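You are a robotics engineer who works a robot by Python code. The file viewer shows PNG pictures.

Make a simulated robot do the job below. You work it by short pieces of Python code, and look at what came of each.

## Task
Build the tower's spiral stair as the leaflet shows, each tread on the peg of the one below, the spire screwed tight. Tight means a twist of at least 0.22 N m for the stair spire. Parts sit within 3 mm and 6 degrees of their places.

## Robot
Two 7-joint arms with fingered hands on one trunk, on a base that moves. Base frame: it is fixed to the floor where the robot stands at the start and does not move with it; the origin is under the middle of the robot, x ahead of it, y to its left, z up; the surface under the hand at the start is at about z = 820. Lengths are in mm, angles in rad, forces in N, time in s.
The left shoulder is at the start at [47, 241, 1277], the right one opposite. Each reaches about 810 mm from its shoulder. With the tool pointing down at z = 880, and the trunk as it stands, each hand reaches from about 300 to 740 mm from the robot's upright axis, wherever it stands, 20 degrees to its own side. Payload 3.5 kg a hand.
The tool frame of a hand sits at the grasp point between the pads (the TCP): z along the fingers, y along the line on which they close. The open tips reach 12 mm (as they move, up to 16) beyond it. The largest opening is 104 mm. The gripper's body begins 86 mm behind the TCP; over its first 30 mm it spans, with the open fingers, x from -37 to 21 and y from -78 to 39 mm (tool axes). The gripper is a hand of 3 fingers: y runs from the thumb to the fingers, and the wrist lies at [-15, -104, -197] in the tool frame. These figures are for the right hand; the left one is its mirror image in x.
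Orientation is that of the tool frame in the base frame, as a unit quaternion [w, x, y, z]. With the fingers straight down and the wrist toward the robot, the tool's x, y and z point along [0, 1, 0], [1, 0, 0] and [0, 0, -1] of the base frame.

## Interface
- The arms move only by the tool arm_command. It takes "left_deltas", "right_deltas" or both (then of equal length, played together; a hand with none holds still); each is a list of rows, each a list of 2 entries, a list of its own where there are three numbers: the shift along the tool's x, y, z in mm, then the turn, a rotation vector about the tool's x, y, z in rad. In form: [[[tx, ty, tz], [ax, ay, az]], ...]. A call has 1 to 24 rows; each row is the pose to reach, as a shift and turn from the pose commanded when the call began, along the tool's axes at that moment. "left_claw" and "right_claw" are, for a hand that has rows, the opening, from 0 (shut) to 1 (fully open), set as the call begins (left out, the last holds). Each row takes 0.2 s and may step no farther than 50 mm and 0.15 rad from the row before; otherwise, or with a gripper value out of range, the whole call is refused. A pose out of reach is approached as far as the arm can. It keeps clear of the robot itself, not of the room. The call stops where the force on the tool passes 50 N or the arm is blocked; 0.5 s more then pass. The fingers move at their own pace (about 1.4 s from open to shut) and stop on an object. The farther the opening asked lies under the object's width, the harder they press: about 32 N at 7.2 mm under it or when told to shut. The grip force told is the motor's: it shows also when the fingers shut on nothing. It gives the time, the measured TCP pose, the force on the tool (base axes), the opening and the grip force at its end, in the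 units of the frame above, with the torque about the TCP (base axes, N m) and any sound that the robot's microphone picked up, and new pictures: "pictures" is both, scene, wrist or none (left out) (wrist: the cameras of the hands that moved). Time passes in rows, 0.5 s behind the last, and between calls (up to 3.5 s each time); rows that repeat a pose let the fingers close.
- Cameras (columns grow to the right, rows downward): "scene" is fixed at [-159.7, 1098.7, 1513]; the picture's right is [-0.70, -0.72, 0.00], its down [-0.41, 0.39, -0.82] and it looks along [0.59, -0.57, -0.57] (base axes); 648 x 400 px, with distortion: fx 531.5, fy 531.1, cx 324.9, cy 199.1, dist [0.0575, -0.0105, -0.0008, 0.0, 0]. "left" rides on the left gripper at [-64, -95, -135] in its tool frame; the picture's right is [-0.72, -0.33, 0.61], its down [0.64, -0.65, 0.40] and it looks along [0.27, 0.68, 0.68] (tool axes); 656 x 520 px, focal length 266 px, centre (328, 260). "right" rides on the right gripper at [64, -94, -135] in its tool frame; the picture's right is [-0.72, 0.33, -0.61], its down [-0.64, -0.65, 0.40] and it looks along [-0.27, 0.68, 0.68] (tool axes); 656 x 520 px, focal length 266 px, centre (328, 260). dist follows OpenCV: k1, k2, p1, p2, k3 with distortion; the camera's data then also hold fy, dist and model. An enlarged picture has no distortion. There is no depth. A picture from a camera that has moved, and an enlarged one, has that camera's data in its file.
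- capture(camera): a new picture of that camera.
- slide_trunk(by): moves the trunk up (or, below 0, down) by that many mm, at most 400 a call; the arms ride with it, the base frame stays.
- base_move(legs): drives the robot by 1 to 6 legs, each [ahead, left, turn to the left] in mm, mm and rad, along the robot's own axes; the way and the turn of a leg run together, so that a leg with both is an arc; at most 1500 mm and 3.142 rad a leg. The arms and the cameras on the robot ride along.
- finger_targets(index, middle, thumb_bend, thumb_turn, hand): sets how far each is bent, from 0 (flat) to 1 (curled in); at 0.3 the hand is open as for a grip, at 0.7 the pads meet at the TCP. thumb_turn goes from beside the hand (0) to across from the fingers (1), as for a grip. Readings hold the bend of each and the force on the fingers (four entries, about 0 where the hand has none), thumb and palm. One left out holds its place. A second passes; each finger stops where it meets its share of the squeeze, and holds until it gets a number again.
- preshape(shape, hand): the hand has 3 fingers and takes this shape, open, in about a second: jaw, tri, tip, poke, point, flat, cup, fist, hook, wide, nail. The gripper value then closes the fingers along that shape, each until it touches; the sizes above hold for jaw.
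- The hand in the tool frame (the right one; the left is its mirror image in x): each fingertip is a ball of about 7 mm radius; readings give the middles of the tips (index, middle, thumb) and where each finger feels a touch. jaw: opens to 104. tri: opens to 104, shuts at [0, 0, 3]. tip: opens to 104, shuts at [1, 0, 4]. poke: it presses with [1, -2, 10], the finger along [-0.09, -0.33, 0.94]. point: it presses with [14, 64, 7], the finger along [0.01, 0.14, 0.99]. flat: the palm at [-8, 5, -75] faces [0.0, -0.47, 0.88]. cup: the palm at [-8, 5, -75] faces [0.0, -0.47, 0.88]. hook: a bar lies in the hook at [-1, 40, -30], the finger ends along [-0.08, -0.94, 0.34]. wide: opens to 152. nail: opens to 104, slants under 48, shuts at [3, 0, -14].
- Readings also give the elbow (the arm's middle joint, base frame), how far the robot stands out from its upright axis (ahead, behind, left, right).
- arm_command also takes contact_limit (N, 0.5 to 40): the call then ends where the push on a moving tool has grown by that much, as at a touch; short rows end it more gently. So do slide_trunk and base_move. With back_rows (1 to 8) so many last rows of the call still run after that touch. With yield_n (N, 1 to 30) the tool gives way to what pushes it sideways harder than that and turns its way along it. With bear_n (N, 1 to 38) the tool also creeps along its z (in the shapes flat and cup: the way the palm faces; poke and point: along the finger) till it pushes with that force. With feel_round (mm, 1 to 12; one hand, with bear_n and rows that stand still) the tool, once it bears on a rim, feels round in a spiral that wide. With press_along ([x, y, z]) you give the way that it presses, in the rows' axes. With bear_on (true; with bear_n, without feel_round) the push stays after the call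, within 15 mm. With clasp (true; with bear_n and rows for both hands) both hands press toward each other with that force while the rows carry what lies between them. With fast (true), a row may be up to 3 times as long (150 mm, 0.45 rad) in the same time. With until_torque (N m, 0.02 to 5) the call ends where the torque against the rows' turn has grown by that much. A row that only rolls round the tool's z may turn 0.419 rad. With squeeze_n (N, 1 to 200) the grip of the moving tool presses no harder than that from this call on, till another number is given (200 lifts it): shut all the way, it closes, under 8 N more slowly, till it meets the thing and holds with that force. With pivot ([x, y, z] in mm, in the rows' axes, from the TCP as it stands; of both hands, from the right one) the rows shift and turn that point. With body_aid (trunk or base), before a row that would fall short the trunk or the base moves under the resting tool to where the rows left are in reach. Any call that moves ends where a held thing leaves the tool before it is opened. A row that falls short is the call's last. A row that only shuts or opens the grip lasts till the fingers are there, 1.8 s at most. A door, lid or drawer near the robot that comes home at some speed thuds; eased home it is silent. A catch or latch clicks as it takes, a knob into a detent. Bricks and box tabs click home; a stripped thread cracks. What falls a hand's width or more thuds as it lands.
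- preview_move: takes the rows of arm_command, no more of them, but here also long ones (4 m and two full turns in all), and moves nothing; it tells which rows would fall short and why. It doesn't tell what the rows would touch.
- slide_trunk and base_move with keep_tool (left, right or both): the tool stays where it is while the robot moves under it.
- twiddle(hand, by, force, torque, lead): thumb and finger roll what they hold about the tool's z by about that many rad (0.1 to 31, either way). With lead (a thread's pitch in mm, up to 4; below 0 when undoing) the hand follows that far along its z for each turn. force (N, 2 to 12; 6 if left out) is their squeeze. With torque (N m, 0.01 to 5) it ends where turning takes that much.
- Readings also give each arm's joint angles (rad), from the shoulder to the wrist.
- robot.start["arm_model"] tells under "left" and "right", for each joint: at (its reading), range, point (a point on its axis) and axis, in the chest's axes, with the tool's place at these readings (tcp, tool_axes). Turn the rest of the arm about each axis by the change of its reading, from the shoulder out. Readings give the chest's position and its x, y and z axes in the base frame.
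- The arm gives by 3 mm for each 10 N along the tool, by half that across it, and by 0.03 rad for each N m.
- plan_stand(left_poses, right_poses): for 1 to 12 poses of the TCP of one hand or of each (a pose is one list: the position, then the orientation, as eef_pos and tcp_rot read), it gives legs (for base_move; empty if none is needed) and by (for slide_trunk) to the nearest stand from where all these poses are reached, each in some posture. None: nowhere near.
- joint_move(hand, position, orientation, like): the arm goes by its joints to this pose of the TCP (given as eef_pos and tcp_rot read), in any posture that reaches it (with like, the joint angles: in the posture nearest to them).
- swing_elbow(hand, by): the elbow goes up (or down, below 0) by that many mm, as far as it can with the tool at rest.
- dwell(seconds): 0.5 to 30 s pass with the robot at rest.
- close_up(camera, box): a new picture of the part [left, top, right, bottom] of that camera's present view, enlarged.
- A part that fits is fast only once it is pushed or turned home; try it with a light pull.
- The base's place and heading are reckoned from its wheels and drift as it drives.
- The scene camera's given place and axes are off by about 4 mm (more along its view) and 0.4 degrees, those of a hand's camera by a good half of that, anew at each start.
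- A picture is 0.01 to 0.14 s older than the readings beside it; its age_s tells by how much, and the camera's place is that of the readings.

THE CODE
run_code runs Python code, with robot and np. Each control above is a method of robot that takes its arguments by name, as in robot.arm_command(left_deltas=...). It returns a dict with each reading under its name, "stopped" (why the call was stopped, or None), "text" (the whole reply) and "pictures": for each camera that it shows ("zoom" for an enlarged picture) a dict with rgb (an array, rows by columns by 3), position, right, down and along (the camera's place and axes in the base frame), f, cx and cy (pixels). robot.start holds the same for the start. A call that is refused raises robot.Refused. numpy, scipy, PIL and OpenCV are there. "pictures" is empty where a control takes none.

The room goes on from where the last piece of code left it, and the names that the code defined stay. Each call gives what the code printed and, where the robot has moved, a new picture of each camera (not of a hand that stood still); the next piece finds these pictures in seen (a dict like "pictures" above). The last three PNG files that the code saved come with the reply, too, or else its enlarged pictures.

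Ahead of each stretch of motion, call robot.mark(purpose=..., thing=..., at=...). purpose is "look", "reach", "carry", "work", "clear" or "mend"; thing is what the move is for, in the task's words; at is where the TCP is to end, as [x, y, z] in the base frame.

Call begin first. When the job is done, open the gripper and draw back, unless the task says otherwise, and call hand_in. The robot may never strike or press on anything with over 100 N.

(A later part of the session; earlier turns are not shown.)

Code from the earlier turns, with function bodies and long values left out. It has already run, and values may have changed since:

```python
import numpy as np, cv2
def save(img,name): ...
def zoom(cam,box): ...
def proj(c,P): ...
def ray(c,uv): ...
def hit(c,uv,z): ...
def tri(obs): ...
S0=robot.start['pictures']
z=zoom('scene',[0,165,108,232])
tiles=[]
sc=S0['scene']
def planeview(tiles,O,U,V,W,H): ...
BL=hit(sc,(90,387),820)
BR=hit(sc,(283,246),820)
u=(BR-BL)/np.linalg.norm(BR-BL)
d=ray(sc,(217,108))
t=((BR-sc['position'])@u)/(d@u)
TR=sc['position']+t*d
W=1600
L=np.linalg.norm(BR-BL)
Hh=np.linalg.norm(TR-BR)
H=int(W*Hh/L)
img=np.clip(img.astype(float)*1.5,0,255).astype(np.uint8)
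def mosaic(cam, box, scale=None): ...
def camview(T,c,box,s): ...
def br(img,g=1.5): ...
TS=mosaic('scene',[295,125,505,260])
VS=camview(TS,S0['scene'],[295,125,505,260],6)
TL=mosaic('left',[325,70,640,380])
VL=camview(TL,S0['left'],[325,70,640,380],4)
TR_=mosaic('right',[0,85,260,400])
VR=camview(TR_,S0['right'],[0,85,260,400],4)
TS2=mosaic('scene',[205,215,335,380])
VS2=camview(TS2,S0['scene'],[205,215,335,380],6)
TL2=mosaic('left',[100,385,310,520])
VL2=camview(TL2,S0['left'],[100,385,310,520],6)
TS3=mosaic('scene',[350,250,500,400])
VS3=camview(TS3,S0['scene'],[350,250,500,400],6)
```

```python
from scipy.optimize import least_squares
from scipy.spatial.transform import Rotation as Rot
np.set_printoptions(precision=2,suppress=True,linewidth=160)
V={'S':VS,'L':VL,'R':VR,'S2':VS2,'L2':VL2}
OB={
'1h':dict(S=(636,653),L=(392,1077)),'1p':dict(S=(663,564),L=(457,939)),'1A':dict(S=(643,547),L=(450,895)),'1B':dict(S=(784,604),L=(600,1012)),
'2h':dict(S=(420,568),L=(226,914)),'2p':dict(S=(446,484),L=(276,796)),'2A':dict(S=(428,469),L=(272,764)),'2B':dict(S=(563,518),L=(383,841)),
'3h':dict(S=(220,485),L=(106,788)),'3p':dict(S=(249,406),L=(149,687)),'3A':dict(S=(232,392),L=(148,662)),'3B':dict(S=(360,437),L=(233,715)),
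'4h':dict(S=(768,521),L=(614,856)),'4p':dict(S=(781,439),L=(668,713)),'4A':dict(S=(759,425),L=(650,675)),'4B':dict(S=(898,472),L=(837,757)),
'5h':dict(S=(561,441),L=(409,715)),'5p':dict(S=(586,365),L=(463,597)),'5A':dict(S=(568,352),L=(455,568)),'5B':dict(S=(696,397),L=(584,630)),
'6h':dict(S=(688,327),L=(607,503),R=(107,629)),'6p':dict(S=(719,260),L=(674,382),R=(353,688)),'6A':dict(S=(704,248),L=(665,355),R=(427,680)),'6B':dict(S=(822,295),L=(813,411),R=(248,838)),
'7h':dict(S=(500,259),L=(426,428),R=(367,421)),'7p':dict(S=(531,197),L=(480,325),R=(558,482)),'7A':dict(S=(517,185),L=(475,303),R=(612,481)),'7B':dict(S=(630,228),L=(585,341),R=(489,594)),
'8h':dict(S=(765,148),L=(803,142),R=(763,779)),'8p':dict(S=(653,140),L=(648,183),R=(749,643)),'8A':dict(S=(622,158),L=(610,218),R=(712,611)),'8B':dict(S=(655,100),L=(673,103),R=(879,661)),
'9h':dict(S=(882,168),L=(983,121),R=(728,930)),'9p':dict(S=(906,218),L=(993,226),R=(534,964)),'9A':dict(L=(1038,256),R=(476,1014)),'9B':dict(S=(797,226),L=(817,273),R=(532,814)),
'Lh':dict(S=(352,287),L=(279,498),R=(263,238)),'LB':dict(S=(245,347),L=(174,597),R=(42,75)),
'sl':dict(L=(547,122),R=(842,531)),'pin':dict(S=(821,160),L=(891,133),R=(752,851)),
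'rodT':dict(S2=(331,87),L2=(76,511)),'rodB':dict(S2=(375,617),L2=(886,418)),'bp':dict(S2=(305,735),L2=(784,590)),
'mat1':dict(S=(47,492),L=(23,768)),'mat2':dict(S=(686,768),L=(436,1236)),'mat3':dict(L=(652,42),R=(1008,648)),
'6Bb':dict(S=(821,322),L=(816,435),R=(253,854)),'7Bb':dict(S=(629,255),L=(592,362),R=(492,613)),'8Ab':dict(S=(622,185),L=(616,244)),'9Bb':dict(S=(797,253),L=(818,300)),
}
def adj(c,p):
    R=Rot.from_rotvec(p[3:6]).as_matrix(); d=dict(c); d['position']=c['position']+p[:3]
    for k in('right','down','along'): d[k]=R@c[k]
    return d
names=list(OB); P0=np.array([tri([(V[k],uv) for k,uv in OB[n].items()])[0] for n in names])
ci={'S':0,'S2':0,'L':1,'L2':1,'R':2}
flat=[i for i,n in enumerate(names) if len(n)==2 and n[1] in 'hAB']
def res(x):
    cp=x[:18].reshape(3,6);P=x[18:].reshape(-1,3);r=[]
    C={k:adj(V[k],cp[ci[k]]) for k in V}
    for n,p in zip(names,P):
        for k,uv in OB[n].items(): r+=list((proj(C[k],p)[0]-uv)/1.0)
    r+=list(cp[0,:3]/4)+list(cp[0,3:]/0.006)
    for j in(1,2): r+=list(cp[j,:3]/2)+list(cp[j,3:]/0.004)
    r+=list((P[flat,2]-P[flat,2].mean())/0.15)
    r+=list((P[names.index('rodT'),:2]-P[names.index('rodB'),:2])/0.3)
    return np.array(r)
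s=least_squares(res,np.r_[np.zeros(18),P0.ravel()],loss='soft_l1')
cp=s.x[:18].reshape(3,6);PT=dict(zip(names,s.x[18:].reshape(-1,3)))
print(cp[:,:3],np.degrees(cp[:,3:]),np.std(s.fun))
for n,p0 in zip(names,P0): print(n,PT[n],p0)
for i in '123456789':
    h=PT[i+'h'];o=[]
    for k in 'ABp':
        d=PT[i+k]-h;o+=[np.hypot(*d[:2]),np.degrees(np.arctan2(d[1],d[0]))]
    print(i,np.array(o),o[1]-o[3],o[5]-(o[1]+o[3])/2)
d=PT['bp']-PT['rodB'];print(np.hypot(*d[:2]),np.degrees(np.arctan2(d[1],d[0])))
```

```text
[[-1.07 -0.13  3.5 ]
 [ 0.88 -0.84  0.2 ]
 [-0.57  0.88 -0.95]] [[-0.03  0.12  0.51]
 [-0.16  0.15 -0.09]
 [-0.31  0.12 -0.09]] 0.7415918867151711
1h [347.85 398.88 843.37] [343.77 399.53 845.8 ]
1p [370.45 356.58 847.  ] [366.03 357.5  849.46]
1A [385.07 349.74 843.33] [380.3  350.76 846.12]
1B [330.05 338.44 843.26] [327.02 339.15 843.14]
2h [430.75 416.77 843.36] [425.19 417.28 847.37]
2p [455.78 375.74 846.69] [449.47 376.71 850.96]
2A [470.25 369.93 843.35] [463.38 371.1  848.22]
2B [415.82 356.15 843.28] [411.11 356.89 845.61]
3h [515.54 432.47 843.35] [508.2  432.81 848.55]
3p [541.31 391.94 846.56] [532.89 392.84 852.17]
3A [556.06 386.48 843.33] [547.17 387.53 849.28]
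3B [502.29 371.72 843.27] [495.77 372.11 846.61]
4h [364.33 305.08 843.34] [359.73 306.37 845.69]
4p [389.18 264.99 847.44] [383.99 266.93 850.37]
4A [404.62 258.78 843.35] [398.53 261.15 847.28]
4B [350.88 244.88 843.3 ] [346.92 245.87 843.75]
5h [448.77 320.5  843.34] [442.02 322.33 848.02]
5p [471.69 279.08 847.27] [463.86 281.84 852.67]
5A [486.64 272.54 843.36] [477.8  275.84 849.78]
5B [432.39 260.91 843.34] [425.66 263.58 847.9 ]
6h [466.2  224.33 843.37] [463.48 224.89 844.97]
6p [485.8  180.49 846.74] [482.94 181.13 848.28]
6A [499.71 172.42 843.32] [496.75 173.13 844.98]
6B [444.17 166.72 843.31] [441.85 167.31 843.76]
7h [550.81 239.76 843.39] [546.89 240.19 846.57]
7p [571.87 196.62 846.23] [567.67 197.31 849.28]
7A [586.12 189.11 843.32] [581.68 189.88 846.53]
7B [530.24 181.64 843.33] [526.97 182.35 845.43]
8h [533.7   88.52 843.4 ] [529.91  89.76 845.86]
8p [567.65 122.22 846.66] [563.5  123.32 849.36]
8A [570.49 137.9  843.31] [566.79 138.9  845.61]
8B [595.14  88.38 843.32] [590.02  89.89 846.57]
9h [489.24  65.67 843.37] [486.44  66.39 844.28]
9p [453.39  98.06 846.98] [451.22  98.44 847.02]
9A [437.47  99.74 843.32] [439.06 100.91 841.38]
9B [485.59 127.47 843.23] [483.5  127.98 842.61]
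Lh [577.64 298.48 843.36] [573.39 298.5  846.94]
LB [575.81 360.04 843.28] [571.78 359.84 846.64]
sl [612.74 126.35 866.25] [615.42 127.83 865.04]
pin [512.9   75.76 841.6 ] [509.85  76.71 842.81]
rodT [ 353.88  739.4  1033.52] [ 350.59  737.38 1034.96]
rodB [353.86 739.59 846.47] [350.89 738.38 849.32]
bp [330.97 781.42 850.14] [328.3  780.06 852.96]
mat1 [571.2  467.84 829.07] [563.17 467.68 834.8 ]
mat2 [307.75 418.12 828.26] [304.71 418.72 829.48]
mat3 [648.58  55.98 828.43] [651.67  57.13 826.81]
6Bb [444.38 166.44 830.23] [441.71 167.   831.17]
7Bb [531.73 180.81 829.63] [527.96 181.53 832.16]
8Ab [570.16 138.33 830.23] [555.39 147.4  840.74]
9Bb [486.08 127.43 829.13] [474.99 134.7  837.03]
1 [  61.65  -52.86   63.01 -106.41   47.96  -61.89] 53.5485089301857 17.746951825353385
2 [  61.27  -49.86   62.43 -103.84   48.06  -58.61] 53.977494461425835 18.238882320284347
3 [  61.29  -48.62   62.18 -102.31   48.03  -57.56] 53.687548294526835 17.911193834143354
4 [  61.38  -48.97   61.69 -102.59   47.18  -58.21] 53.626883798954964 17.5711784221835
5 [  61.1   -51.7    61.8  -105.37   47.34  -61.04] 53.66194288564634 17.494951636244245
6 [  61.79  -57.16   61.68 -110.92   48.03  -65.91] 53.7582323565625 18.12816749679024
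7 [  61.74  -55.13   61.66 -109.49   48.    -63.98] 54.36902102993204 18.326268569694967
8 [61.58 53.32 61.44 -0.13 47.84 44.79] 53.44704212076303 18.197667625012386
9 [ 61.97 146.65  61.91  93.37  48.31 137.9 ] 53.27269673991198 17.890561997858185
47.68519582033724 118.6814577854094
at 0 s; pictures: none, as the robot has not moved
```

```python
VA={k:adj(V[k],cp[ci[k]]) for k in V}
sc=adj(S0['scene'],cp[0])
print('edge',hit(VA['S'],(845,808),820),hit(VA['S'],(1258,362),820), hit(sc,(520,168),820), hit(sc,(308,398),820),hit(sc,(352,114),820), hit(sc,(0,316),820))
print('leaflet',hit(sc,(90,387),820),hit(sc,(283,246),820))
def ortho(views,z,x0,x1,y0,y1,s):
    # x up, y left
    W=int((y1-y0)*s);H=int((x1-x0)*s)
    return planeview(views,np.array([x1,y1,z]),np.array([0,-1/s,0]),np.array([-1/s,0,0]),W,H)
save(br(ortho([VA['L']],843.35,290,660,30,480,3.5)),'a.png')
save(br(ortho([VA['S']],843.35,290,660,30,480,3.5)),'b.png')
save(br(ortho([sc],820,-200,900,-300,1200,0.8)),'c.png')
```

```text
edge [264.96 387.82 820.  ] [314.54  48.39 820.  ] [332.43 -47.19 820.  ] [208.59 779.75 820.  ] [838.62  32.86 820.  ] [ 696.32 1051.5   820.  ]
leaflet [ 450.97 1003.1   820.  ] [505.66 580.37 820.  ]
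at 0 s; pictures: a.png, b.png, c.png
```

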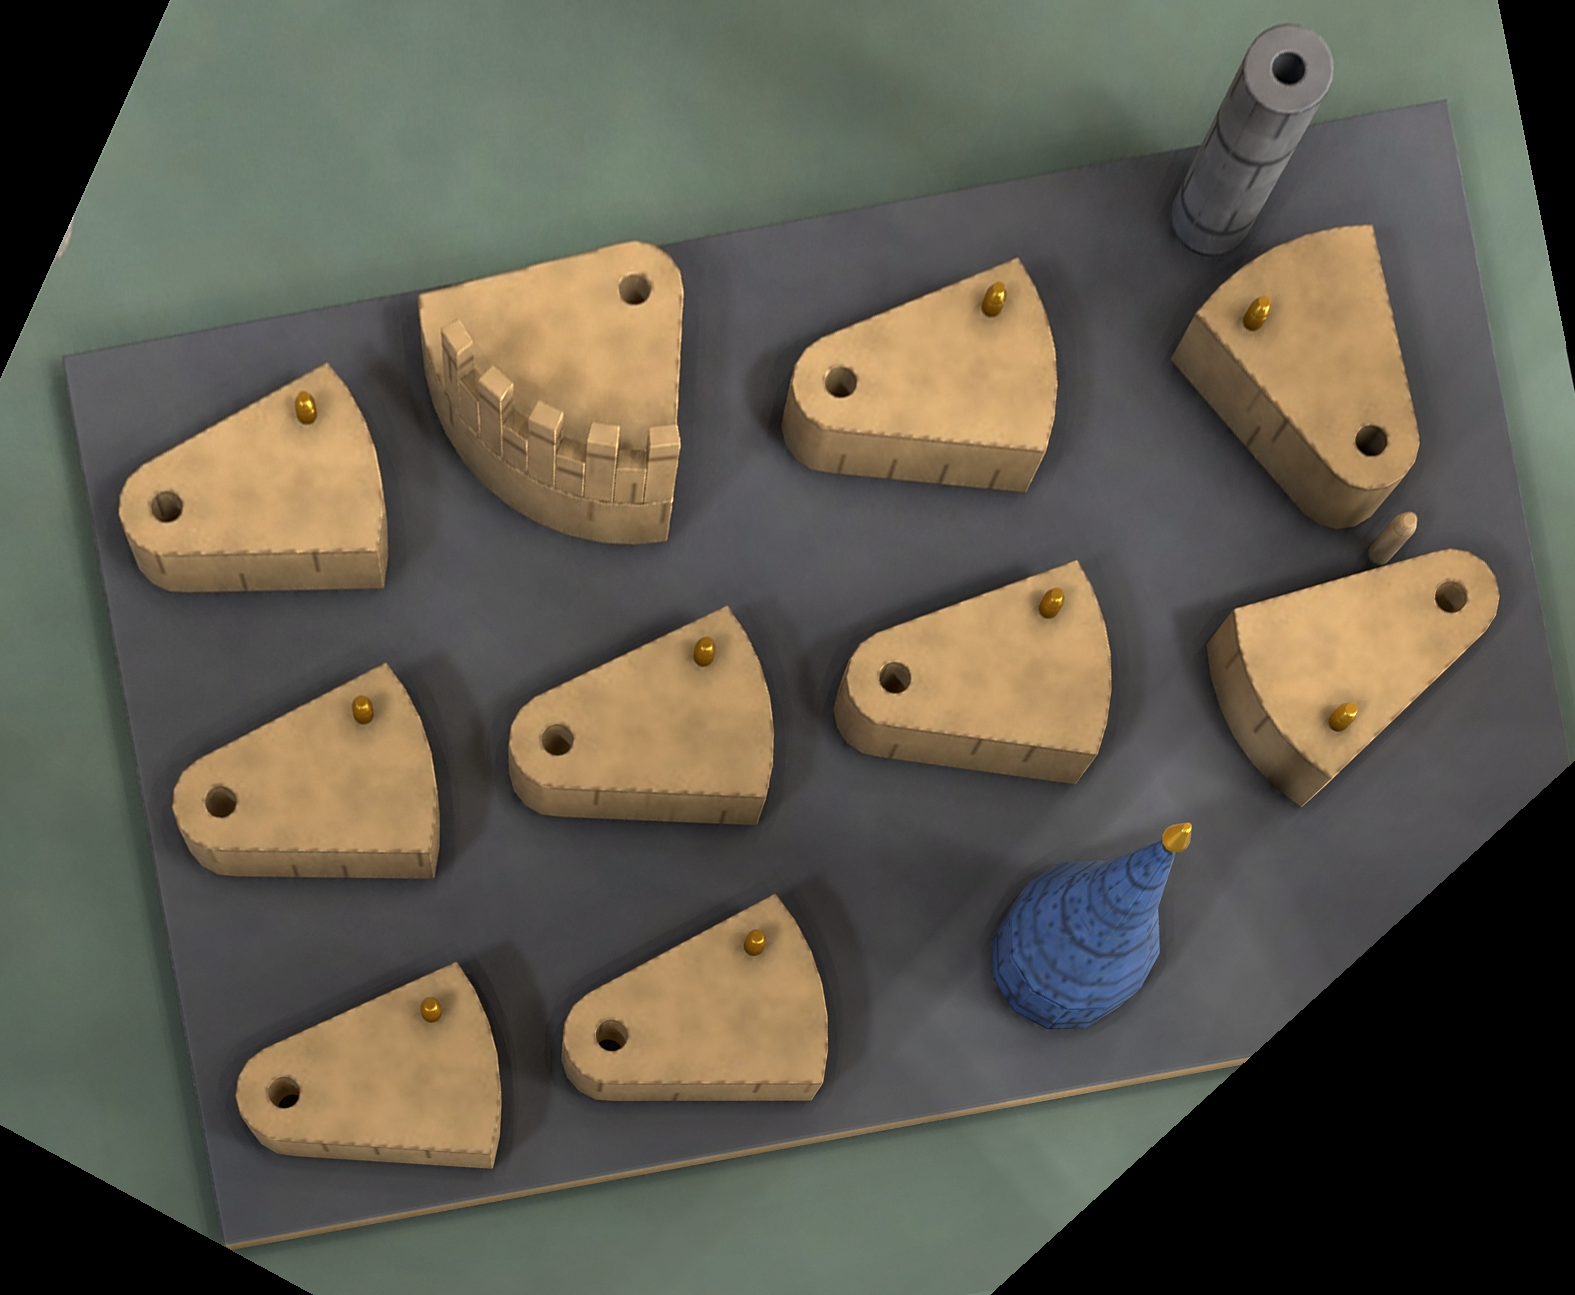

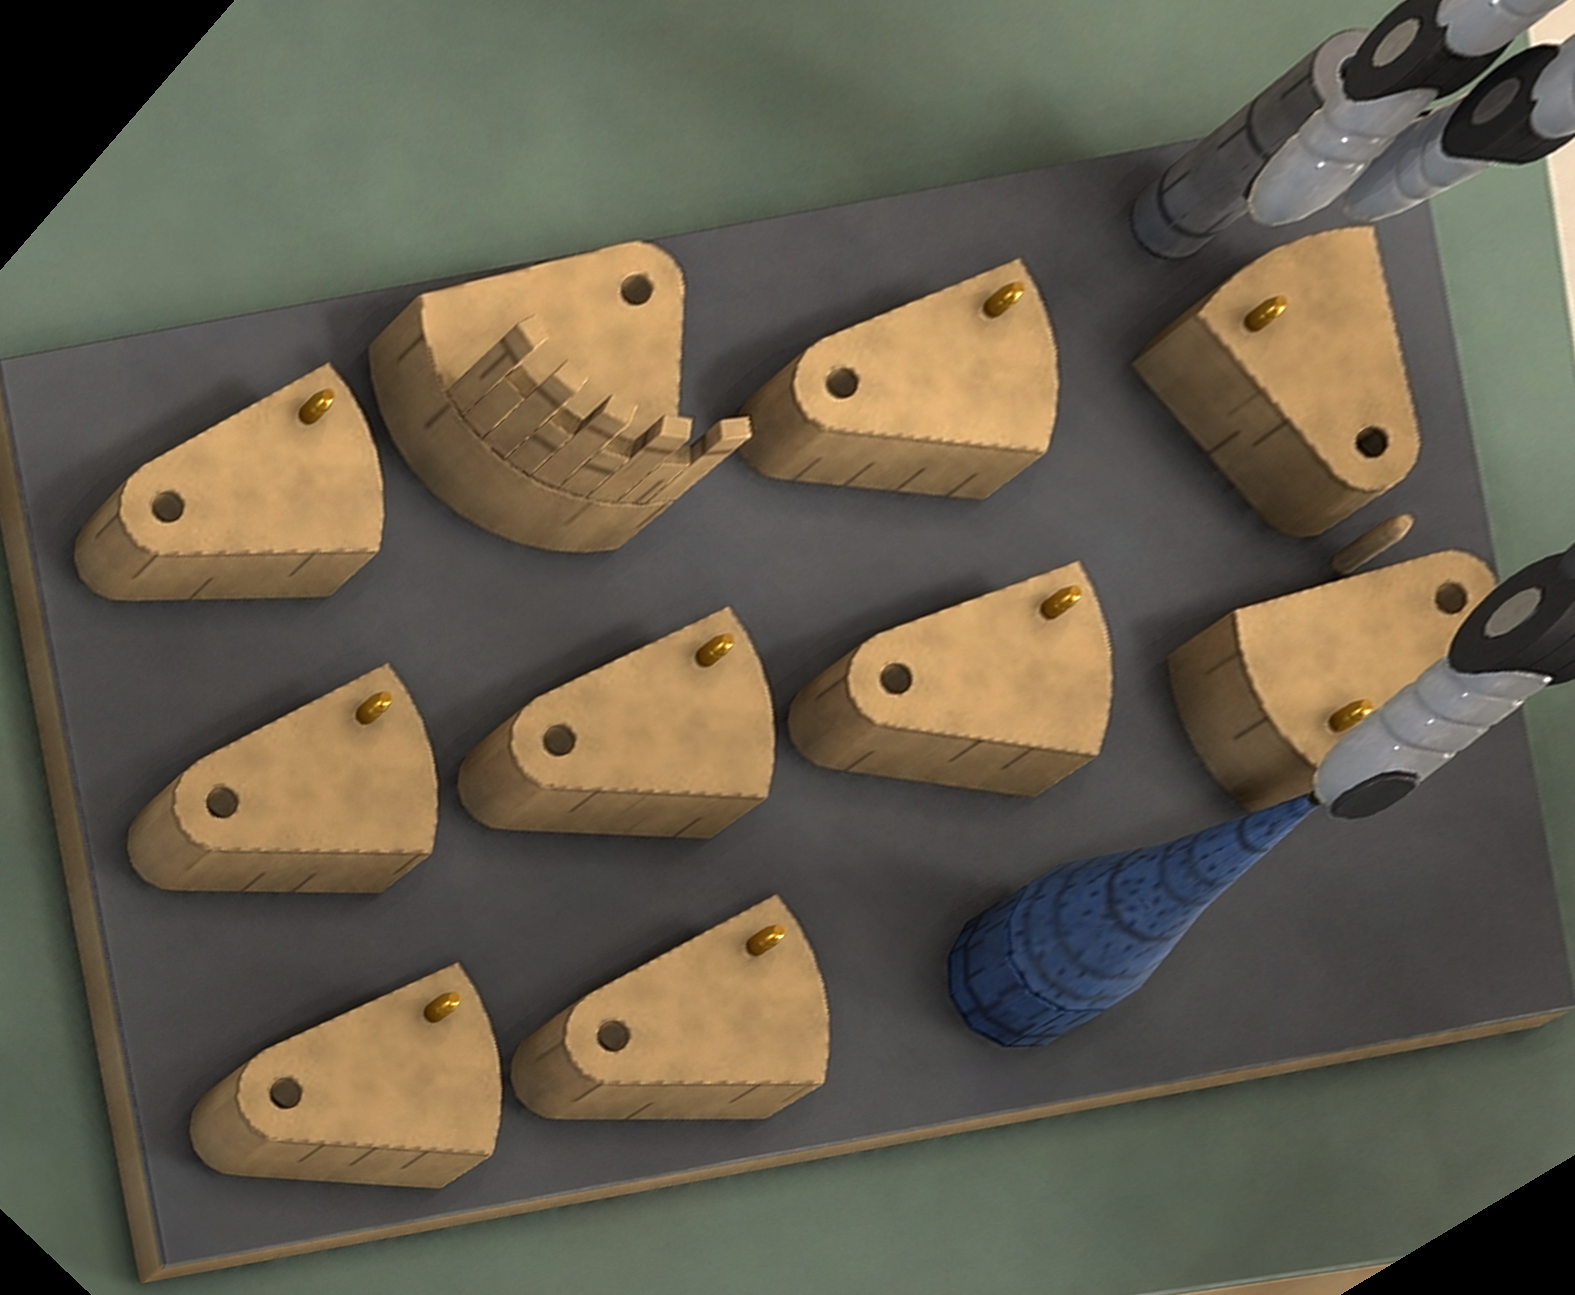

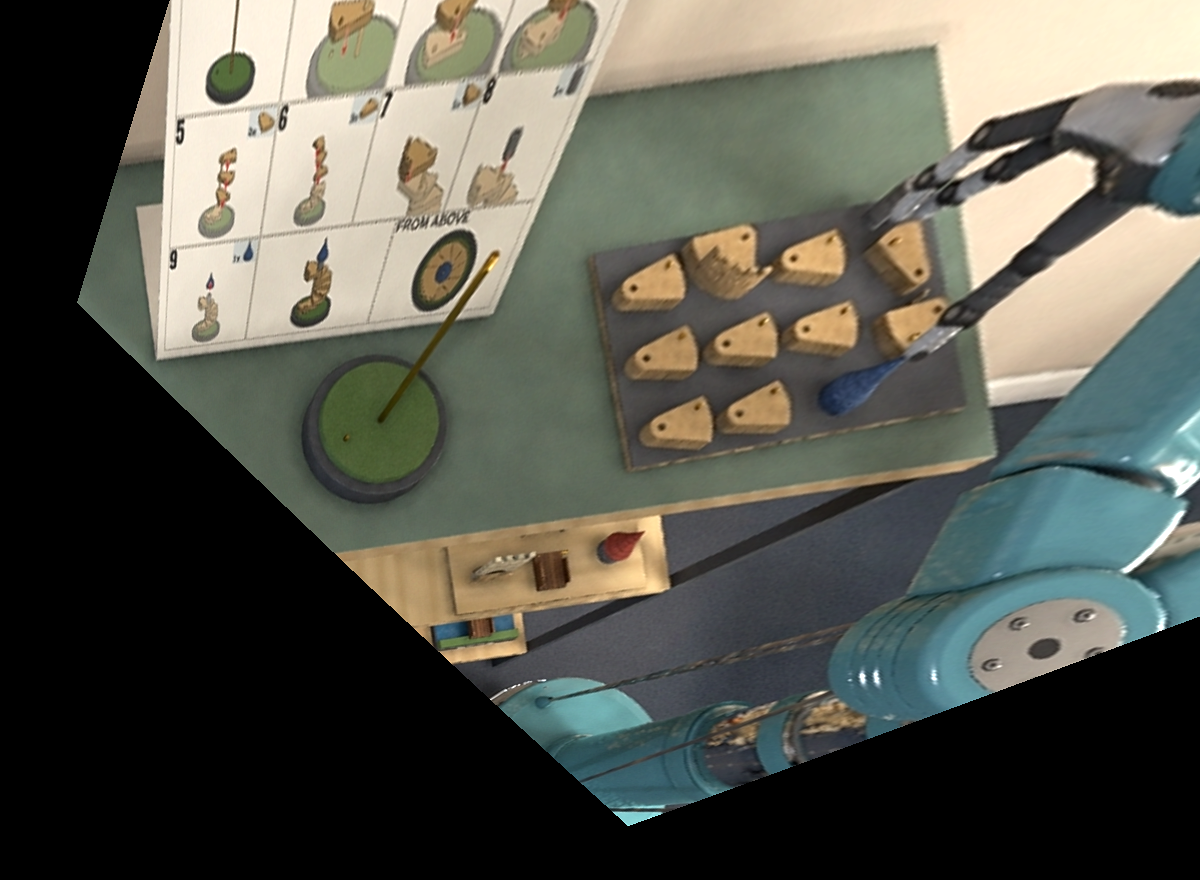

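```python
AM=robot.start['arm_model']
def fk_model(m,q):
    T=np.eye(4);pts=[];axs=[]
    for i in range(7):
        a=np.array(m['axis'][i]);a=a/np.linalg.norm(a);p=np.array(m['point'][i])
        pts.append(T[:3,:3]@p+T[:3,3]);axs.append(T[:3,:3]@a)
        R=Rot.from_rotvec(a*(q[i]-m['at'][i])).as_matrix();Ti=np.eye(4);Ti[:3,:3]=R;Ti[:3,3]=p-R@p;T=T@Ti
    return T[:3,:3]@np.array(m['tcp'])+T[:3,3],T[:3,:3]@np.array(m['tool_axes']).T,np.array(pts),np.array(axs)
np.set_printoptions(precision=3)
for h in('left','right'):
    p,R,pts,axs=fk_model(AM[h],np.zeros(7));print(h,p);print(R);print(np.c_[pts,axs])
def Rpsi(psi):
    c,s=np.cos(np.radians(psi)),np.sin(np.radians(psi))
    return np.array([[-s,c,0],[c,s,0],[0,0,-1.]])
def quat(R):
    q=Rot.from_matrix(R).as_quat();return [float(q[3]),float(q[0]),float(q[1]),float(q[2])]
def pose(p,R): return [float(a) for a in p]+quat(R)
print(robot.plan_stand(left_poses=[pose([354,739,1050],Rpsi(0)),pose([354,739,860],Rpsi(-90)),pose([450,300,840],Rpsi(10))],right_poses=[pose([354,739,1050],Rpsi(40)),pose([354,739,900],Rpsi(90)),pose([550,100,840],Rpsi(10))]))
```

```text
left [ -15.293  225.403 -800.506]
[[-0.     0.799 -0.602]
 [ 1.     0.     0.   ]
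 [ 0.    -0.602 -0.799]]
[[  20.     173.5      0.       0.      -1.       0.   ]
 [  20.     240.5      0.       1.       0.       0.   ]
 [  20.026  240.494  -90.541   -0.       0.       1.   ]
 [  48.744  240.506 -301.625   -0.      -1.      -0.   ]
 [  19.986  240.535 -390.762   -0.      -0.       1.   ]
 [  19.997  240.508 -580.117    0.      -1.      -0.   ]
 [  19.94   240.486 -635.102   -0.      -0.       1.   ]]
right [ -15.296 -225.419 -800.442]
[[-0.     0.799 -0.602]
 [ 1.     0.    -0.   ]
 [ 0.    -0.602 -0.799]]
[[  20.    -173.5      0.       0.      -1.       0.   ]
 [  20.    -240.5      0.      -1.       0.      -0.   ]
 [  19.988 -240.471  -90.493    0.      -0.      -1.   ]
 [  48.703 -240.469 -301.563    0.      -1.      -0.   ]
 [  19.972 -240.513 -390.642    0.      -0.      -1.   ]
 [  19.987 -240.542 -579.968    0.      -1.      -0.   ]
 [  20.012 -240.554 -635.02     0.       0.      -1.   ]]
{'stopped': None, 'text': 'legs: None\nby: None', 'legs': None, 'by': None, 'pictures': {}}
at 0 s; pictures: scene
```

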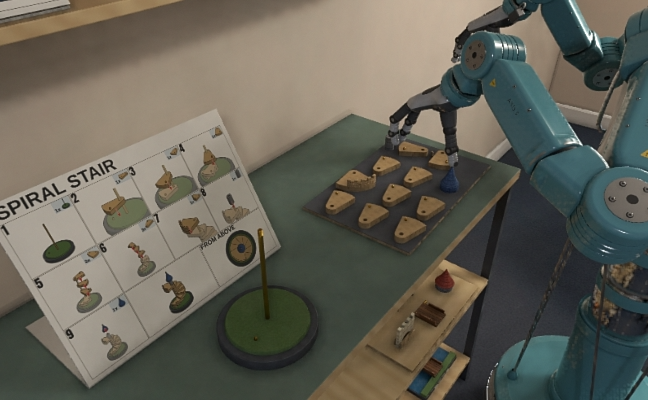

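```python
RNG=np.array(AM['left']['range'])
RT0=np.array([[0,0.799,-0.602],[1,0,0],[0,-0.602,-0.799]]);RT0=Rot.from_matrix(RT0).as_matrix()
WT=np.array([15.1,-104.5,-197.4]);SH=np.array([20,240.5,0]);MY=np.diag([1,-1,1.]);MX=np.diag([-1,1,1.])
E0=np.array([28.73,0,-301.6]);F0=np.array([-28.73,0,-278.5])
def Ry(a): return np.array([[np.cos(a),0,np.sin(a)],[0,1,0],[-np.sin(a),0,np.cos(a)]])
def Rz(a): return np.array([[np.cos(a),-np.sin(a),0],[np.sin(a),np.cos(a),0],[0,0,1]])
_q4=np.linspace(0.2,2.7,400);_d=np.array([np.linalg.norm(E0+Ry(-a)@F0) for a in _q4])
SW=np.radians(np.arange(-180,180,4.))
def ik_all(hand,p,R,chest):
    cpos,cR=chest
    p=cR.T@(np.array(p)-cpos);R=cR.T@R
    if hand=='right': p=MY@p;R=MY@R@MX
    W=p+R@WT-SH;d=np.linalg.norm(W)
    if d>_d[0] or d<_d[-1]: return None
    q4=np.interp(-d,-_d,_q4);w0=E0+Ry(-q4)@F0;a=w0/d;b=W/d
    A=np.stack([a,[0,1,0],np.cross(a,[0,1,0])],1)
    n=np.cross(b,[0,0,-1.]);n/=np.linalg.norm(n);m=np.cross(b,n)
    y=np.cos(SW)[:,None]*n+np.sin(SW)[:,None]*m
    B=np.stack([np.tile(b,(len(SW),1)),y,np.cross(b,y)],2);Rs=B@A.T
    q2=np.arcsin(np.clip(-Rs[:,1,2],-1,1));q1=-np.arctan2(Rs[:,0,2],Rs[:,2,2]);q3=np.arctan2(Rs[:,1,0],Rs[:,1,1])
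    Rw=np.transpose(Rs@Ry(-q4),(0,2,1))@R@RT0.T
    bb=np.arccos(np.clip(Rw[:,2,2],-1,1));q5=np.arctan2(Rw[:,1,2],Rw[:,0,2]);q7=np.arctan2(Rw[:,2,1],-Rw[:,2,0])
    wr=lambda x:(x+np.pi)%(2*np.pi)-np.pi
    Q1=np.stack([q1,q2,q3,np.full_like(q1,q4),q5,-bb,q7],1)
    Q2=Q1.copy();Q2[:,4]=wr(q5+np.pi);Q2[:,5]=bb;Q2[:,6]=wr(q7+np.pi)
    Q=np.stack([Q1,Q2]);mar=np.minimum(Q-RNG[:,0],RNG[:,1]-Q)
    El=SH+Rs@E0
    # crude trunk clearance
    cl=np.min([np.hypot(*((El+t*(SH+W-El))[:,:2]-[-10,0]).T) for t in(0,.3,.6,1)],0)-190
    mm=np.minimum(mar.min(2),cl[None]/150)
    if hand=='right': El=El@MY
    return Q,mm,El@cR.T+cpos
def best(hand,p,R,chest,br_=0):
    o=ik_all(hand,p,R,chest)
    if o is None: return -1
    return o[1][br_].max()
def chest_at(u,v,hd,z,tilt=0.0765):
    n=np.radians(8.3);b=Rz(n)@[u,v,0];R=Rz(np.radians(hd))
    return b+R@[27.8,0,0]+[0,0,z],R@Ry(tilt)
c0=(np.array(robot.start['chest position']),np.array(robot.start['chest axes']).T)
for h in('left','right'):
    Q,mm,El=ik_all(h,robot.start[h+'_eef_pos'],Rpsi(0),c0)
    i=np.argmin(np.abs(Q[0]-robot.start[h+'_joint angles']).sum(1));print(Q[0,i],robot.start[h+'_joint angles'],El[i],mm[0,i],mm.max(1))
ROD=np.array([353.9,739.5]);print('rod uv',Rz(-np.radians(8.3))@[*ROD,0])
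for n in '123456789L': print(n,(Rz(-np.radians(8.3))@PT[n+'h'])[:2])
def show(ch,hand,xy,zs):
    s=''
    for psi in range(-180,180,10):
        m=min(best(hand,[*xy,z],Rpsi(psi),ch) for z in zs)
        s+='.' if m<0 else str(min(9,int(m*20)))
        if psi%90==80:s+='|'
    return s
for v in(400,500,600):
  for zc in(1200,1280,1360):
    ch=chest_at(40,v,8.3,zc);print('v',v,'z',zc)
    for h in('left','right'):
        print('  ',h[0],'rod',show(ch,h,ROD,[860,1055]),' T5',show(ch,h,[456,283],[840,900]),' T8',show(ch,h,[567,105],[840,900]))
```

```text
[-0.555  0.963  0.802  2.498  1.045 -1.405  0.429] [-0.553, 0.955, 0.81, 2.492, 1.051, -1.408, 0.415] [ -27.836  501.251 1140.604] 0.015432773049709247 [0.015 0.015]
[ 0.794 -0.13  -0.728  1.864 -0.054 -2.004  0.714] [0.796, -0.134, -0.728, 1.859, -0.056, -2.004, 0.712] [ 258.951 -180.914 1068.489] 0.003362739430883721 [0.612 0.612]
rod uv [456.945 680.667   0.   ]
1 [401.789 344.489]
2 [486.404 350.219]
3 [572.574 353.52 ]
4 [404.555 249.295]
5 [490.336 252.361]
6 [493.696 154.687]
7 [579.657 157.739]
8 [540.891  10.548]
9 [493.593  -5.643]
L [614.68  211.965]
v 400 z 1200
   l rod 334567799|999998654|332234466|421...013|  T5 .........|234555432|10.......|.........|  T8 .........|.........|.........|.........|
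   r rod .........|.........|.........|.........|  T5 876420..0|124688877|666789999|999999998|  T8 .....5567|889999999|999999999|9........|
v 400 z 1280
   l rod 566789999|999998654|322223456|5310.0024|  T5 .........|.02333321|0........|.........|  T8 .........|.........|.........|.........|
   r rod .........|.........|.........|.........|  T5 86420...0|135688999|999999999|999999999|  T8 .......89|999999999|999999996|.........|
v 400 z 1360
   l rod 346899999|999999765|443445676|420..0222|  T5 .........|.........|.........|.........|  T8 .........|.........|.........|.........|
   r rod .........|.........|.........|.........|  T5 ......012|356799999|999999999|999995...|  T8 .........|.99999999|999999...|.........|
v 500 z 1200
   l rod 555678999|999976543|323345753|20..01234|  T5 .........|.........|.........|.........|  T8 .........|.........|.........|.........|
   r rod .........|.........|012345666|65430....|  T5 65420..01|356788766|667899999|999999987|  T8 .......88|999999999|9999999..|.........|
v 500 z 1280
   l rod 678999999|999976433|222345664|320..1346|  T5 .........|.........|.........|.........|  T8 .........|.........|.........|.........|
   r rod .........|.........|.02345555|542......|  T5 53310.012|457899999|999999999|999999997|  T8 ........8|999999999|999997...|.........|
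v 500 z 1360
   l rod 579999999|999987654|444456753|10..11113|  T5 .........|.........|.........|.........|  T8 .........|.........|.........|.........|
   r rod .........|.........|..0123333|2........|  T5 ....22234|568999999|999999999|9999.....|  T8 .........|..9999999|999......|.........|
v 600 z 1200
   l rod 456789999|999986655|556787642|10..01344|  T5 .........|.........|.........|.........|  T8 .........|.........|.........|.........|
   r rod .........|....02345|689999999|999997641|  T5 654321235|677898888|899999999|999998764|  T8 ........6|999999999|9997.....|.........|
v 600 z 1280
   l rod 678999999|999976554|456788654|21...1356|  T5 .........|.........|.........|.........|  T8 .........|.........|.........|.........|
   r rod .........|....01245|689999999|9999752..|  T5 265432245|789999999|999999999|999995...|  T8 .........|.89999999|99.......|.........|
v 600 z 1360
   l rod ..4899999|999998766|667887642|210021...|  T5 .........|.........|.........|.........|  T8 .........|.........|.........|.........|
   r rod .........|......124|578999999|99762....|  T5 .....4457|899999999|999999999|9........|  T8 .........|.........|.........|.........|
at 0 s; pictures: none, as the robot has not moved
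```

```python
def e(a): return np.array([np.cos(np.radians(a)),np.sin(np.radians(a))])
TH={}
for i in '123456789':
    h=PT[i+'h'];a=[np.degrees(np.arctan2(*(PT[i+k]-h)[1::-1])) for k in 'AB'];TH[i]=np.mean(a)
print(TH)
req=[]
for k,psi in zip(range(1,10),[47,83,-61,-25,11,47,83,119,155]):
    th=136.7+36*(k-1);xy=ROD+41*e(th)
    for z in(850+14*k,1055): req.append((f'put{k}_{z}',[*xy,z],psi))
for i in '1234567':
    for z in (846,900): req.append((f'T{i}',[*(PT[i+'h'][:2]+41*e(TH[i])),z],TH[i]+90))
req.append(('T8',[*(PT['8h'][:2]+41*e(TH['8'])),846],TH['8']-90))
req.append(('L',[550,315,846],11));req.append(('sl',[613,126,860],-30));req.append(('sp',[385,170,846],10))
out=[]
for hd in(8,18,28,38,48):
  for v in(520,560,600,640,680):
    for zc in(1230,1280,1330):
        ch=chest_at(45,v,hd,zc);m=[best('right',p,Rpsi(s),ch) for n,p,s in req];j=np.argsort(m)[:3]
        out.append((min(m),hd,v,zc,[(req[i][0],round(m[i],2)) for i in j]))
for o in sorted(out,key=lambda o:-o[0])[:14]:print(o)
```

```text
{'1': np.float64(-79.63791739920156), '2': np.float64(-76.85148346849047), '3': np.float64(-75.46706157692536), '4': np.float64(-75.78154580088075), '5': np.float64(-78.53576615133508), '6': np.float64(-84.03936978157004), '7': np.float64(-82.30976915898464), '8': np.float64(26.592350511710073), '9': np.float64(120.01061551973424)}
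(np.float64(0.09172164776146996), 8, 640, 1230, [('put3_892', np.float64(0.09)), ('T1', np.float64(0.14)), ('put3_1055', np.float64(0.16))])
(np.float64(0.05900811273019224), 18, 560, 1280, [('T1', np.float64(0.06)), ('put3_1055', np.float64(0.07)), ('put3_892', np.float64(0.09))])
(np.float64(0.04909328274664587), 18, 560, 1330, [('put3_1055', np.float64(0.05)), ('put3_892', np.float64(0.07)), ('put9_976', np.float64(0.15))])
(np.float64(0.04901105449187465), 18, 640, 1330, [('put3_1055', np.float64(0.05)), ('put3_892', np.float64(0.07)), ('T1', np.float64(0.3))])
(np.float64(0.04875222458780071), 18, 600, 1330, [('put3_1055', np.float64(0.05)), ('put3_892', np.float64(0.11)), ('T1', np.float64(0.24))])
(np.float64(0.04784154667263957), 8, 600, 1230, [('put3_892', np.float64(0.05)), ('put9_976', np.float64(0.05)), ('put3_1055', np.float64(0.06))])
(np.float64(0.042222642058287185), 18, 600, 1280, [('put3_892', np.float64(0.04)), ('put3_1055', np.float64(0.09)), ('T1', np.float64(0.1))])
(np.float64(0.03697371442030567), 28, 520, 1330, [('put3_1055', np.float64(0.04)), ('T1', np.float64(0.12)), ('put3_892', np.float64(0.12))])
(np.float64(0.03578055925324586), 28, 560, 1330, [('put3_1055', np.float64(0.04)), ('put3_892', np.float64(0.05)), ('T1', np.float64(0.14))])
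(np.float64(0.03514815773813629), 38, 600, 1330, [('put3_892', np.float64(0.04)), ('put3_1055', np.float64(0.08)), ('put4_1055', np.float64(0.08))])
(np.float64(0.026149343830408345), 38, 600, 1280, [('T1', np.float64(0.03)), ('put3_892', np.float64(0.06)), ('put3_1055', np.float64(0.07))])
(np.float64(0.01736699884649573), 48, 520, 1330, [('put3_892', np.float64(0.02)), ('put4_1055', np.float64(0.05)), ('T1', np.float64(0.07))])
(np.float64(0.01462518368512633), 28, 680, 1280, [('put5_1055', np.float64(0.01)), ('put3_892', np.float64(0.03)), ('put3_1055', np.float64(0.05))])
(np.float64(0.013776723802032098), 28, 680, 1230, [('put5_1055', np.float64(0.01)), ('put3_892', np.float64(0.02)), ('put1_1055', np.float64(0.07))])
at 0 s; pictures: none, as the robot has not moved
```

```python
def detail(hand,ch,rq):
    for n,p,s in rq:
        o=ik_all(hand,p,Rpsi(s),ch)
        if o is None: print(n,'none');continue
        Q,mm,El=o;i=mm[0].argmax();ok=np.degrees(SW[mm[0]>0.0])
        print(f'{n:10s} psi {s:5.0f} m {mm[0,i]:.2f} sw {np.degrees(SW[i]):.0f} n_ok {len(ok)}',np.round(Q[0,i],2),np.round(El[i]))
detail('right',chest_at(45,640,12,1260),req[:18]+req[18:32:2]+req[32:])
reqL=[]
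for k in range(1,6):
    th=136.7+36*(k-1);xy=ROD+41*e(th)
    for z in(850+14*k,1055): reqL.append((f'put{k}_{z}',[*xy,z],(th+90+180)%360-180))
for i in '12345':
    reqL.append((f'T{i}',[*(PT[i+'h'][:2]+41*e(TH[i])),846],TH[i]+90))
print();detail('left',chest_at(45,320,8,1270),reqL)
```

```text
put1_864   psi    47 m 0.66 sw 52 n_ok 39 [ 0.75  0.26 -1.28  1.85  0.28 -1.29  0.78] [ 247.  403. 1030.]
put1_1055  psi    47 m 0.43 sw 72 n_ok 44 [ 1.33  0.26 -1.29  2.09  0.81 -1.58  1.04] [ 339.  424. 1172.]
put2_878   psi    83 m 0.66 sw 36 n_ok 39 [ 0.54  0.26 -0.89  1.86  0.7  -1.3  -0.23] [ 207.  392. 1001.]
put2_1055  psi    83 m 0.45 sw 52 n_ok 38 [ 1.04  0.3  -0.94  2.06  1.05 -1.53  0.17] [ 310.  401. 1105.]
put3_892   psi   -61 m 0.05 sw 96 n_ok 9 [ 1.39 -0.15 -1.88  1.46  1.22 -1.91  2.95] [ 310.  544. 1176.]
put3_1055  psi   -61 m 0.13 sw 144 n_ok 13 [ 2.23 -0.27 -2.12  1.63  2.02 -1.55  2.86] [ 267.  568. 1403.]
put4_906   psi   -25 m 0.36 sw 112 n_ok 21 [ 1.62 -0.02 -2.08  1.83  1.06 -1.64  2.62] [ 336.  508. 1237.]
put4_1055  psi   -25 m 0.40 sw 128 n_ok 20 [ 2.11 -0.   -1.98  1.97  1.49 -1.57  2.54] [ 312.  498. 1384.]
put5_920   psi    11 m 0.49 sw 96 n_ok 41 [ 1.45  0.32 -1.87  2.02  0.61 -1.51  1.89] [ 344.  408. 1192.]
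put5_1055  psi    11 m 0.37 sw 100 n_ok 29 [ 1.75  0.35 -1.69  2.14  0.98 -1.61  1.83] [ 350.  401. 1286.]
put6_934   psi    47 m 0.54 sw 40 n_ok 41 [ 0.65  0.31 -0.86  1.97  0.43 -1.47  0.42] [ 236.  382. 1022.]
put6_1055  psi    47 m 0.44 sw 64 n_ok 39 [ 1.19  0.44 -1.09  2.07  0.84 -1.54  0.77] [ 326.  366. 1146.]
put7_948   psi    83 m 0.80 sw 60 n_ok 41 [ 1.01  0.41 -1.1   1.71  1.1  -1.16 -0.15] [ 301.  370. 1097.]
put7_1055  psi    83 m 0.73 sw 68 n_ok 37 [ 1.3   0.44 -1.15  1.79  1.31 -1.24 -0.  ] [ 336.  367. 1173.]
put8_962   psi   119 m 0.68 sw 88 n_ok 37 [ 1.44  0.28 -1.58  1.33  1.92 -1.04 -0.98] [ 345.  420. 1197.]
put8_1055  psi   119 m 0.71 sw 92 n_ok 31 [ 1.64  0.3  -1.58  1.4   2.06 -1.11 -0.9 ] [ 352.  414. 1257.]
put9_976   psi   155 m 0.40 sw 88 n_ok 29 [ 1.48 -0.   -1.58  0.93  2.09 -1.48 -1.62] [ 333.  506. 1207.]
put9_1055  psi   155 m 0.42 sw 92 n_ok 24 [ 1.64  0.02 -1.58  0.99  2.21 -1.54 -1.54] [ 340.  500. 1255.]
T1         psi    10 m 0.30 sw 4 n_ok 41 [-0.17 -0.04  0.54  2.22  0.38 -1.39 -0.43] [ -1. 402. 960.]
T2         psi    13 m 0.55 sw 12 n_ok 49 [ 0.02  0.2   0.32  1.96  0.37 -1.33 -0.24] [ 74. 351. 963.]
T3         psi    15 m 0.89 sw 40 n_ok 58 [ 0.29  0.6  -0.15  1.63  0.55 -1.1   0.13] [ 163.  267. 1019.]
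T4         psi    14 m 0.53 sw 12 n_ok 66 [-0.09  0.16  0.75  1.98  0.64 -1.44 -0.63] [ 36. 344. 964.]
T5         psi    11 m 0.75 sw 24 n_ok 68 [ 0.02  0.42  0.44  1.77  0.62 -1.25 -0.31] [ 87. 286. 987.]
T6         psi     6 m 1.01 sw 48 n_ok 69 [-0.06  0.77  0.35  1.51  0.91 -1.   -0.23] [  92.  202. 1047.]
T7         psi     8 m 1.10 sw 52 n_ok 71 [ 0.37  0.86 -0.08  1.13  1.   -0.89 -0.26] [ 180.  210. 1077.]
T8         psi   -63 m 0.79 sw -12 n_ok 72 [ 0.78  0.39  0.63  0.82 -0.54 -1.07  0.69] [ 265.  327. 1065.]
L          psi    11 m 1.08 sw 56 n_ok 70 [ 0.36  0.83 -0.28  1.44  0.78 -0.92  0.13] [ 178.  220. 1066.]
sl         psi   -30 m 0.65 sw -96 n_ok 73 [ 1.3   0.33  1.86  0.69 -1.13 -0.63 -0.58] [ 326.  346. 1157.]
sp         psi    10 m 0.80 sw 36 n_ok 70 [-0.24  0.52  0.72  1.72  0.92 -1.2  -0.52] [  26.  240. 1012.]

put1_864   psi  -133 m 0.55 sw 112 n_ok 39 [ 1.4   0.94 -1.93  1.15  2.16 -1.46 -2.43] [ 169.  820. 1209.]
put1_1055  psi  -133 m 0.30 sw 108 n_ok 25 [ 2.05  1.07 -2.22  1.43  2.32 -1.71 -2.23] [ 134.  841. 1317.]
put2_878   psi   -97 m 0.75 sw 96 n_ok 25 [ 0.98  1.19 -1.32  1.45  2.06 -1.25 -1.82] [  86.  851. 1189.]
put2_1055  psi   -97 m 0.53 sw 96 n_ok 17 [ 1.99  1.34 -2.03  1.67  2.29 -1.44 -1.62] [  64.  866. 1288.]
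put3_892   psi   -61 m 0.73 sw 64 n_ok 42 [ 0.05  0.98 -0.08  1.79  1.53 -1.26 -1.07] [   1.  818. 1098.]
put3_1055  psi   -61 m 0.54 sw 64 n_ok 34 [ 0.22  1.21  0.06  1.97  1.78 -1.44 -0.78] [  16.  854. 1170.]
put4_906   psi   -25 m 0.45 sw 24 n_ok 49 [-0.    0.4   0.32  2.07  0.84 -1.53 -0.57] [  0. 693. 993.]
put4_1055  psi   -25 m 0.27 sw 36 n_ok 31 [ 0.24  0.77  0.28  2.24  1.17 -1.72 -0.13] [  42.  791. 1065.]
put5_920   psi    11 m 0.31 sw -8 n_ok 40 [ 0.14 -0.08  0.4   2.21  0.13 -1.63 -0.33] [ 59. 562. 969.]
put5_1055  psi    11 m 0.15 sw 40 n_ok 22 [ 0.35  0.77  0.03  2.36  0.71 -1.82  0.54] [  68.  788. 1067.]
T1         psi    10 m 0.41 sw 88 n_ok 36 [ 1.2   0.14 -1.96  1.87  0.4  -1.58  2.01] [ 275.  620. 1128.]
T2         psi    13 m 0.57 sw 84 n_ok 38 [ 1.16  0.17 -1.78  1.62  0.41 -1.43  1.78] [ 270.  629. 1122.]
T3         psi    15 m 0.50 sw 76 n_ok 40 [ 1.11  0.1  -1.56  1.26  0.41 -1.26  1.49] [ 269.  606. 1112.]
T4         psi    14 m 0.27 sw 56 n_ok 27 [ 0.83 -0.13 -1.57  1.5   0.12 -1.69  1.67] [ 222.  530. 1054.]
T5         psi    11 m 0.27 sw 68 n_ok 33 [ 1.01 -0.13 -1.59  1.27  0.3  -1.44  1.59] [ 256.  533. 1093.]
at 0 s; pictures: none, as the robot has not moved
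```

```python
def Rq(q): return Rot.from_quat([q[1],q[2],q[3],q[0]]).as_matrix()
CMD={h:(np.array(robot.start[h+'_eef_pos'],float),Rq(robot.start[h+'_tcp_rot'])) for h in('left','right')}
def rel(base,p,R):
    p0,R0=base
    return [[float(a) for a in R0.T@(np.array(p)-p0)],[float(a) for a in Rot.from_matrix(R0.T@R).as_rotvec()]]
def virt(u,v,hd,p,psi):
    b=Rz(np.radians(8.3))@[u,v,0];return Rz(-np.radians(hd)).dot(np.array(p)-b),Rpsi(psi-hd)
def seq(k,T,psi0,psi1):
    th=136.7+36*(k-1);xy=ROD+41*e(th);g=PT[T+'h'][:2]+41*e(TH[T])
    return [([*g,900],psi0),([*g,846],psi0),([*g,930],psi0),([*((g+xy)/2),1040],(psi0+psi1)/2),([*xy,1055],psi1),([*xy,960+3*k],psi1),([*xy,850+14*k],psi1),([*xy,1060],psi1)]
for st in[(45,640,8),(45,680,8),(45,640,18),(20,660,0),(55,700,0)]:
    print('STAND',st)
    for a in[(3,'2',13,-61),(3,'2',13,-50),(9,'7',8,155),(2,'8',-63,83)]:
        rows=[rel(CMD['right'],*virt(*st,p,s)) for p,s in seq(*a)]
        print('  ',a,robot.preview_move(right_deltas=rows)['text'][:400])
```

```text
STAND (45, 640, 8)
   (3, '2', 13, -61) every row is in reach
right fingertips at the last pose, as now bent (base frame): [[400.0, -24.0, 1057.0], [384.0, -31.0, 1056.0], [352.0, 83.0, 1058.0]]
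   (3, '2', 13, -50) every row is in reach
right fingertips at the last pose, as now bent (base frame): [[409.0, -18.0, 1057.0], [395.0, -28.0, 1056.0], [342.0, 78.0, 1058.0]]
   (9, '7', 8, 155) every row is in reach
right fingertips at the last pose, as now bent (base frame): [[382.0, 103.0, 1057.0], [391.0, 118.0, 1056.0], [484.0, 45.0, 1058.0]]
   (2, '8', -63, 83) every row is in reach
right fingertips at the last pose, as now bent (base frame): [[381.0, 111.0, 1057.0], [398.0, 107.0, 1056.0], [357.0, -4.0, 1058.0]]
STAND (45, 680, 8)
   (3, '2', 13, -61) every row is in reach
right fingertips at the last pose, as now bent (base frame): [[400.0, -64.0, 1057.0], [385.0, -71.0, 1056.0], [352.0, 43.0, 1058.0]]
   (3, '2', 13, -50) every row is in reach
right fingertips at the last pose, as now bent (base frame): [[410.0, -58.0, 1057.0], [396.0, -68.0, 1056.0], [342.0, 38.0, 1058.0]]
   (9, '7', 8, 155) every row is in reach
right fingertips at the last pose, as now bent (base frame): [[383.0, 63.0, 1057.0], [391.0, 78.0, 1056.0], [484.0, 5.0, 1058.0]]
   (2, '8', -63, 83) right hand would fall short: row 2 (row 2: the arm is stretched; short by 20.0 mm and 0.0 rad; another posture of the arm reaches the last pose; with body_aid the robot looks for a place from which the rows are in reach)
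right fingertips at the last pose, as now bent (base frame): [[382.0, 71.0, 1057.0], [398.0, 67.0, 1056.0], [357.0, -44.0, 1058.0]]
STAND (45, 640, 18)
   (3, '2', 13, -61) every row is in reach
right fingertips at the last pose, as now bent (base frame): [[390.0, -93.0, 1057.0], [373.0, -97.0, 1056.0], [361.0, 21.0, 1058.0]]
   (3, '2', 13, -50) every row is in reach
right fingertips at the last pose, as now bent (base frame): [[400.0, -89.0, 1057.0], [385.0, -96.0, 1056.0], [351.0, 17.0, 1058.0]]
   (9, '7', 8, 155) every row is in reach
right fingertips at the last pose, as now bent (base frame): [[395.0, 35.0, 1057.0], [405.0, 48.0, 1056.0], [484.0, -40.0, 1059.0]]
   (2, '8', -63, 83) every row is in reach
right fingertips at the last pose, as now bent (base frame): [[395.0, 43.0, 1057.0], [411.0, 37.0, 1056.0], [351.0, -66.0, 1058.0]]
STAND (20, 660, 0)
   (3, '2', 13, -61) every row is in reach
right fingertips at the last pose, as now bent (base frame): [[427.0, 16.0, 1057.0], [412.0, 6.0, 1056.0], [365.0, 115.0, 1058.0]]
   (3, '2', 13, -50) every row is in reach
right fingertips at the last pose, as now bent (base frame): [[435.0, 23.0, 1057.0], [423.0, 11.0, 1056.0], [355.0, 109.0, 1058.0]]
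   (9, '7', 8, 155) right hand would fall short: row 2, 5, 6, 7, 8 (row 2: the arm is stretched; short by 18.0 mm and 0.0 rad; the last pose is in reach with the trunk moved by -150.0 mm; with body_aid the robot looks for a place from which the rows are in reach)
right fingertips at the last pose, as now bent (base frame): [[392.0, 139.0, 1057.0], [398.0, 155.0, 1056.0], [500.0, 95.0, 1058.0]]
   (2, '8', -63, 83) right hand would fall short: row 1, 2, 3 (row 1: the arm is stretched; short by 34.0 mm and 0.07 rad; another posture of the arm reaches the last pose; with body_aid the robot looks for a place from which the rows are in reach)
right fingertips at the last pose, as now bent (base frame): [[390.0, 147.0, 1057.0], [407.0, 145.0, 1056.0], [382.0, 30.0, 1058.0]]
STAND (55, 700, 0)
   (3, '2', 13, -61) every row is in reach
right fingertips at the last pose, as now bent (base frame): [[398.0, -29.0, 1057.0], [384.0, -38.0, 1056.0], [336.0, 70.0, 1058.0]]
   (3, '2', 13, -50) every row is in reach
right fingertips at the last pose, as now bent (base frame): [[407.0, -22.0, 1057.0], [394.0, -34.0, 1056.0], [327.0, 64.0, 1058.0]]
   (9, '7', 8, 155) right hand would fall short: row 2 (row 2: the arm is stretched; short by 8.0 mm and 0.0 rad; another posture of the arm reaches the last pose; with body_aid the robot looks for a place from which the rows are in reach)
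right fingertips at the last pose, as now bent (base frame): [[363.0, 95.0, 1057.0], [369.0, 110.0, 1056.0], [472.0, 51.0, 1058.0]]
   (2, '8', -63, 83) right hand would fall short: row 1, 2, 3 (row 1: the arm is stretched; short by 25.0 mm and 0.035 rad; another posture of the arm reaches the last pose; with body_aid the robot looks for a place from which the rows are in reach)
right fingertips at the last pose, as now bent (base frame): [[361.0, 102.0, 1057.0], [378.0, 101.0, 1056.0], [353.0, -15.0, 1058.0]]
at 0 s; pictures: scene
```

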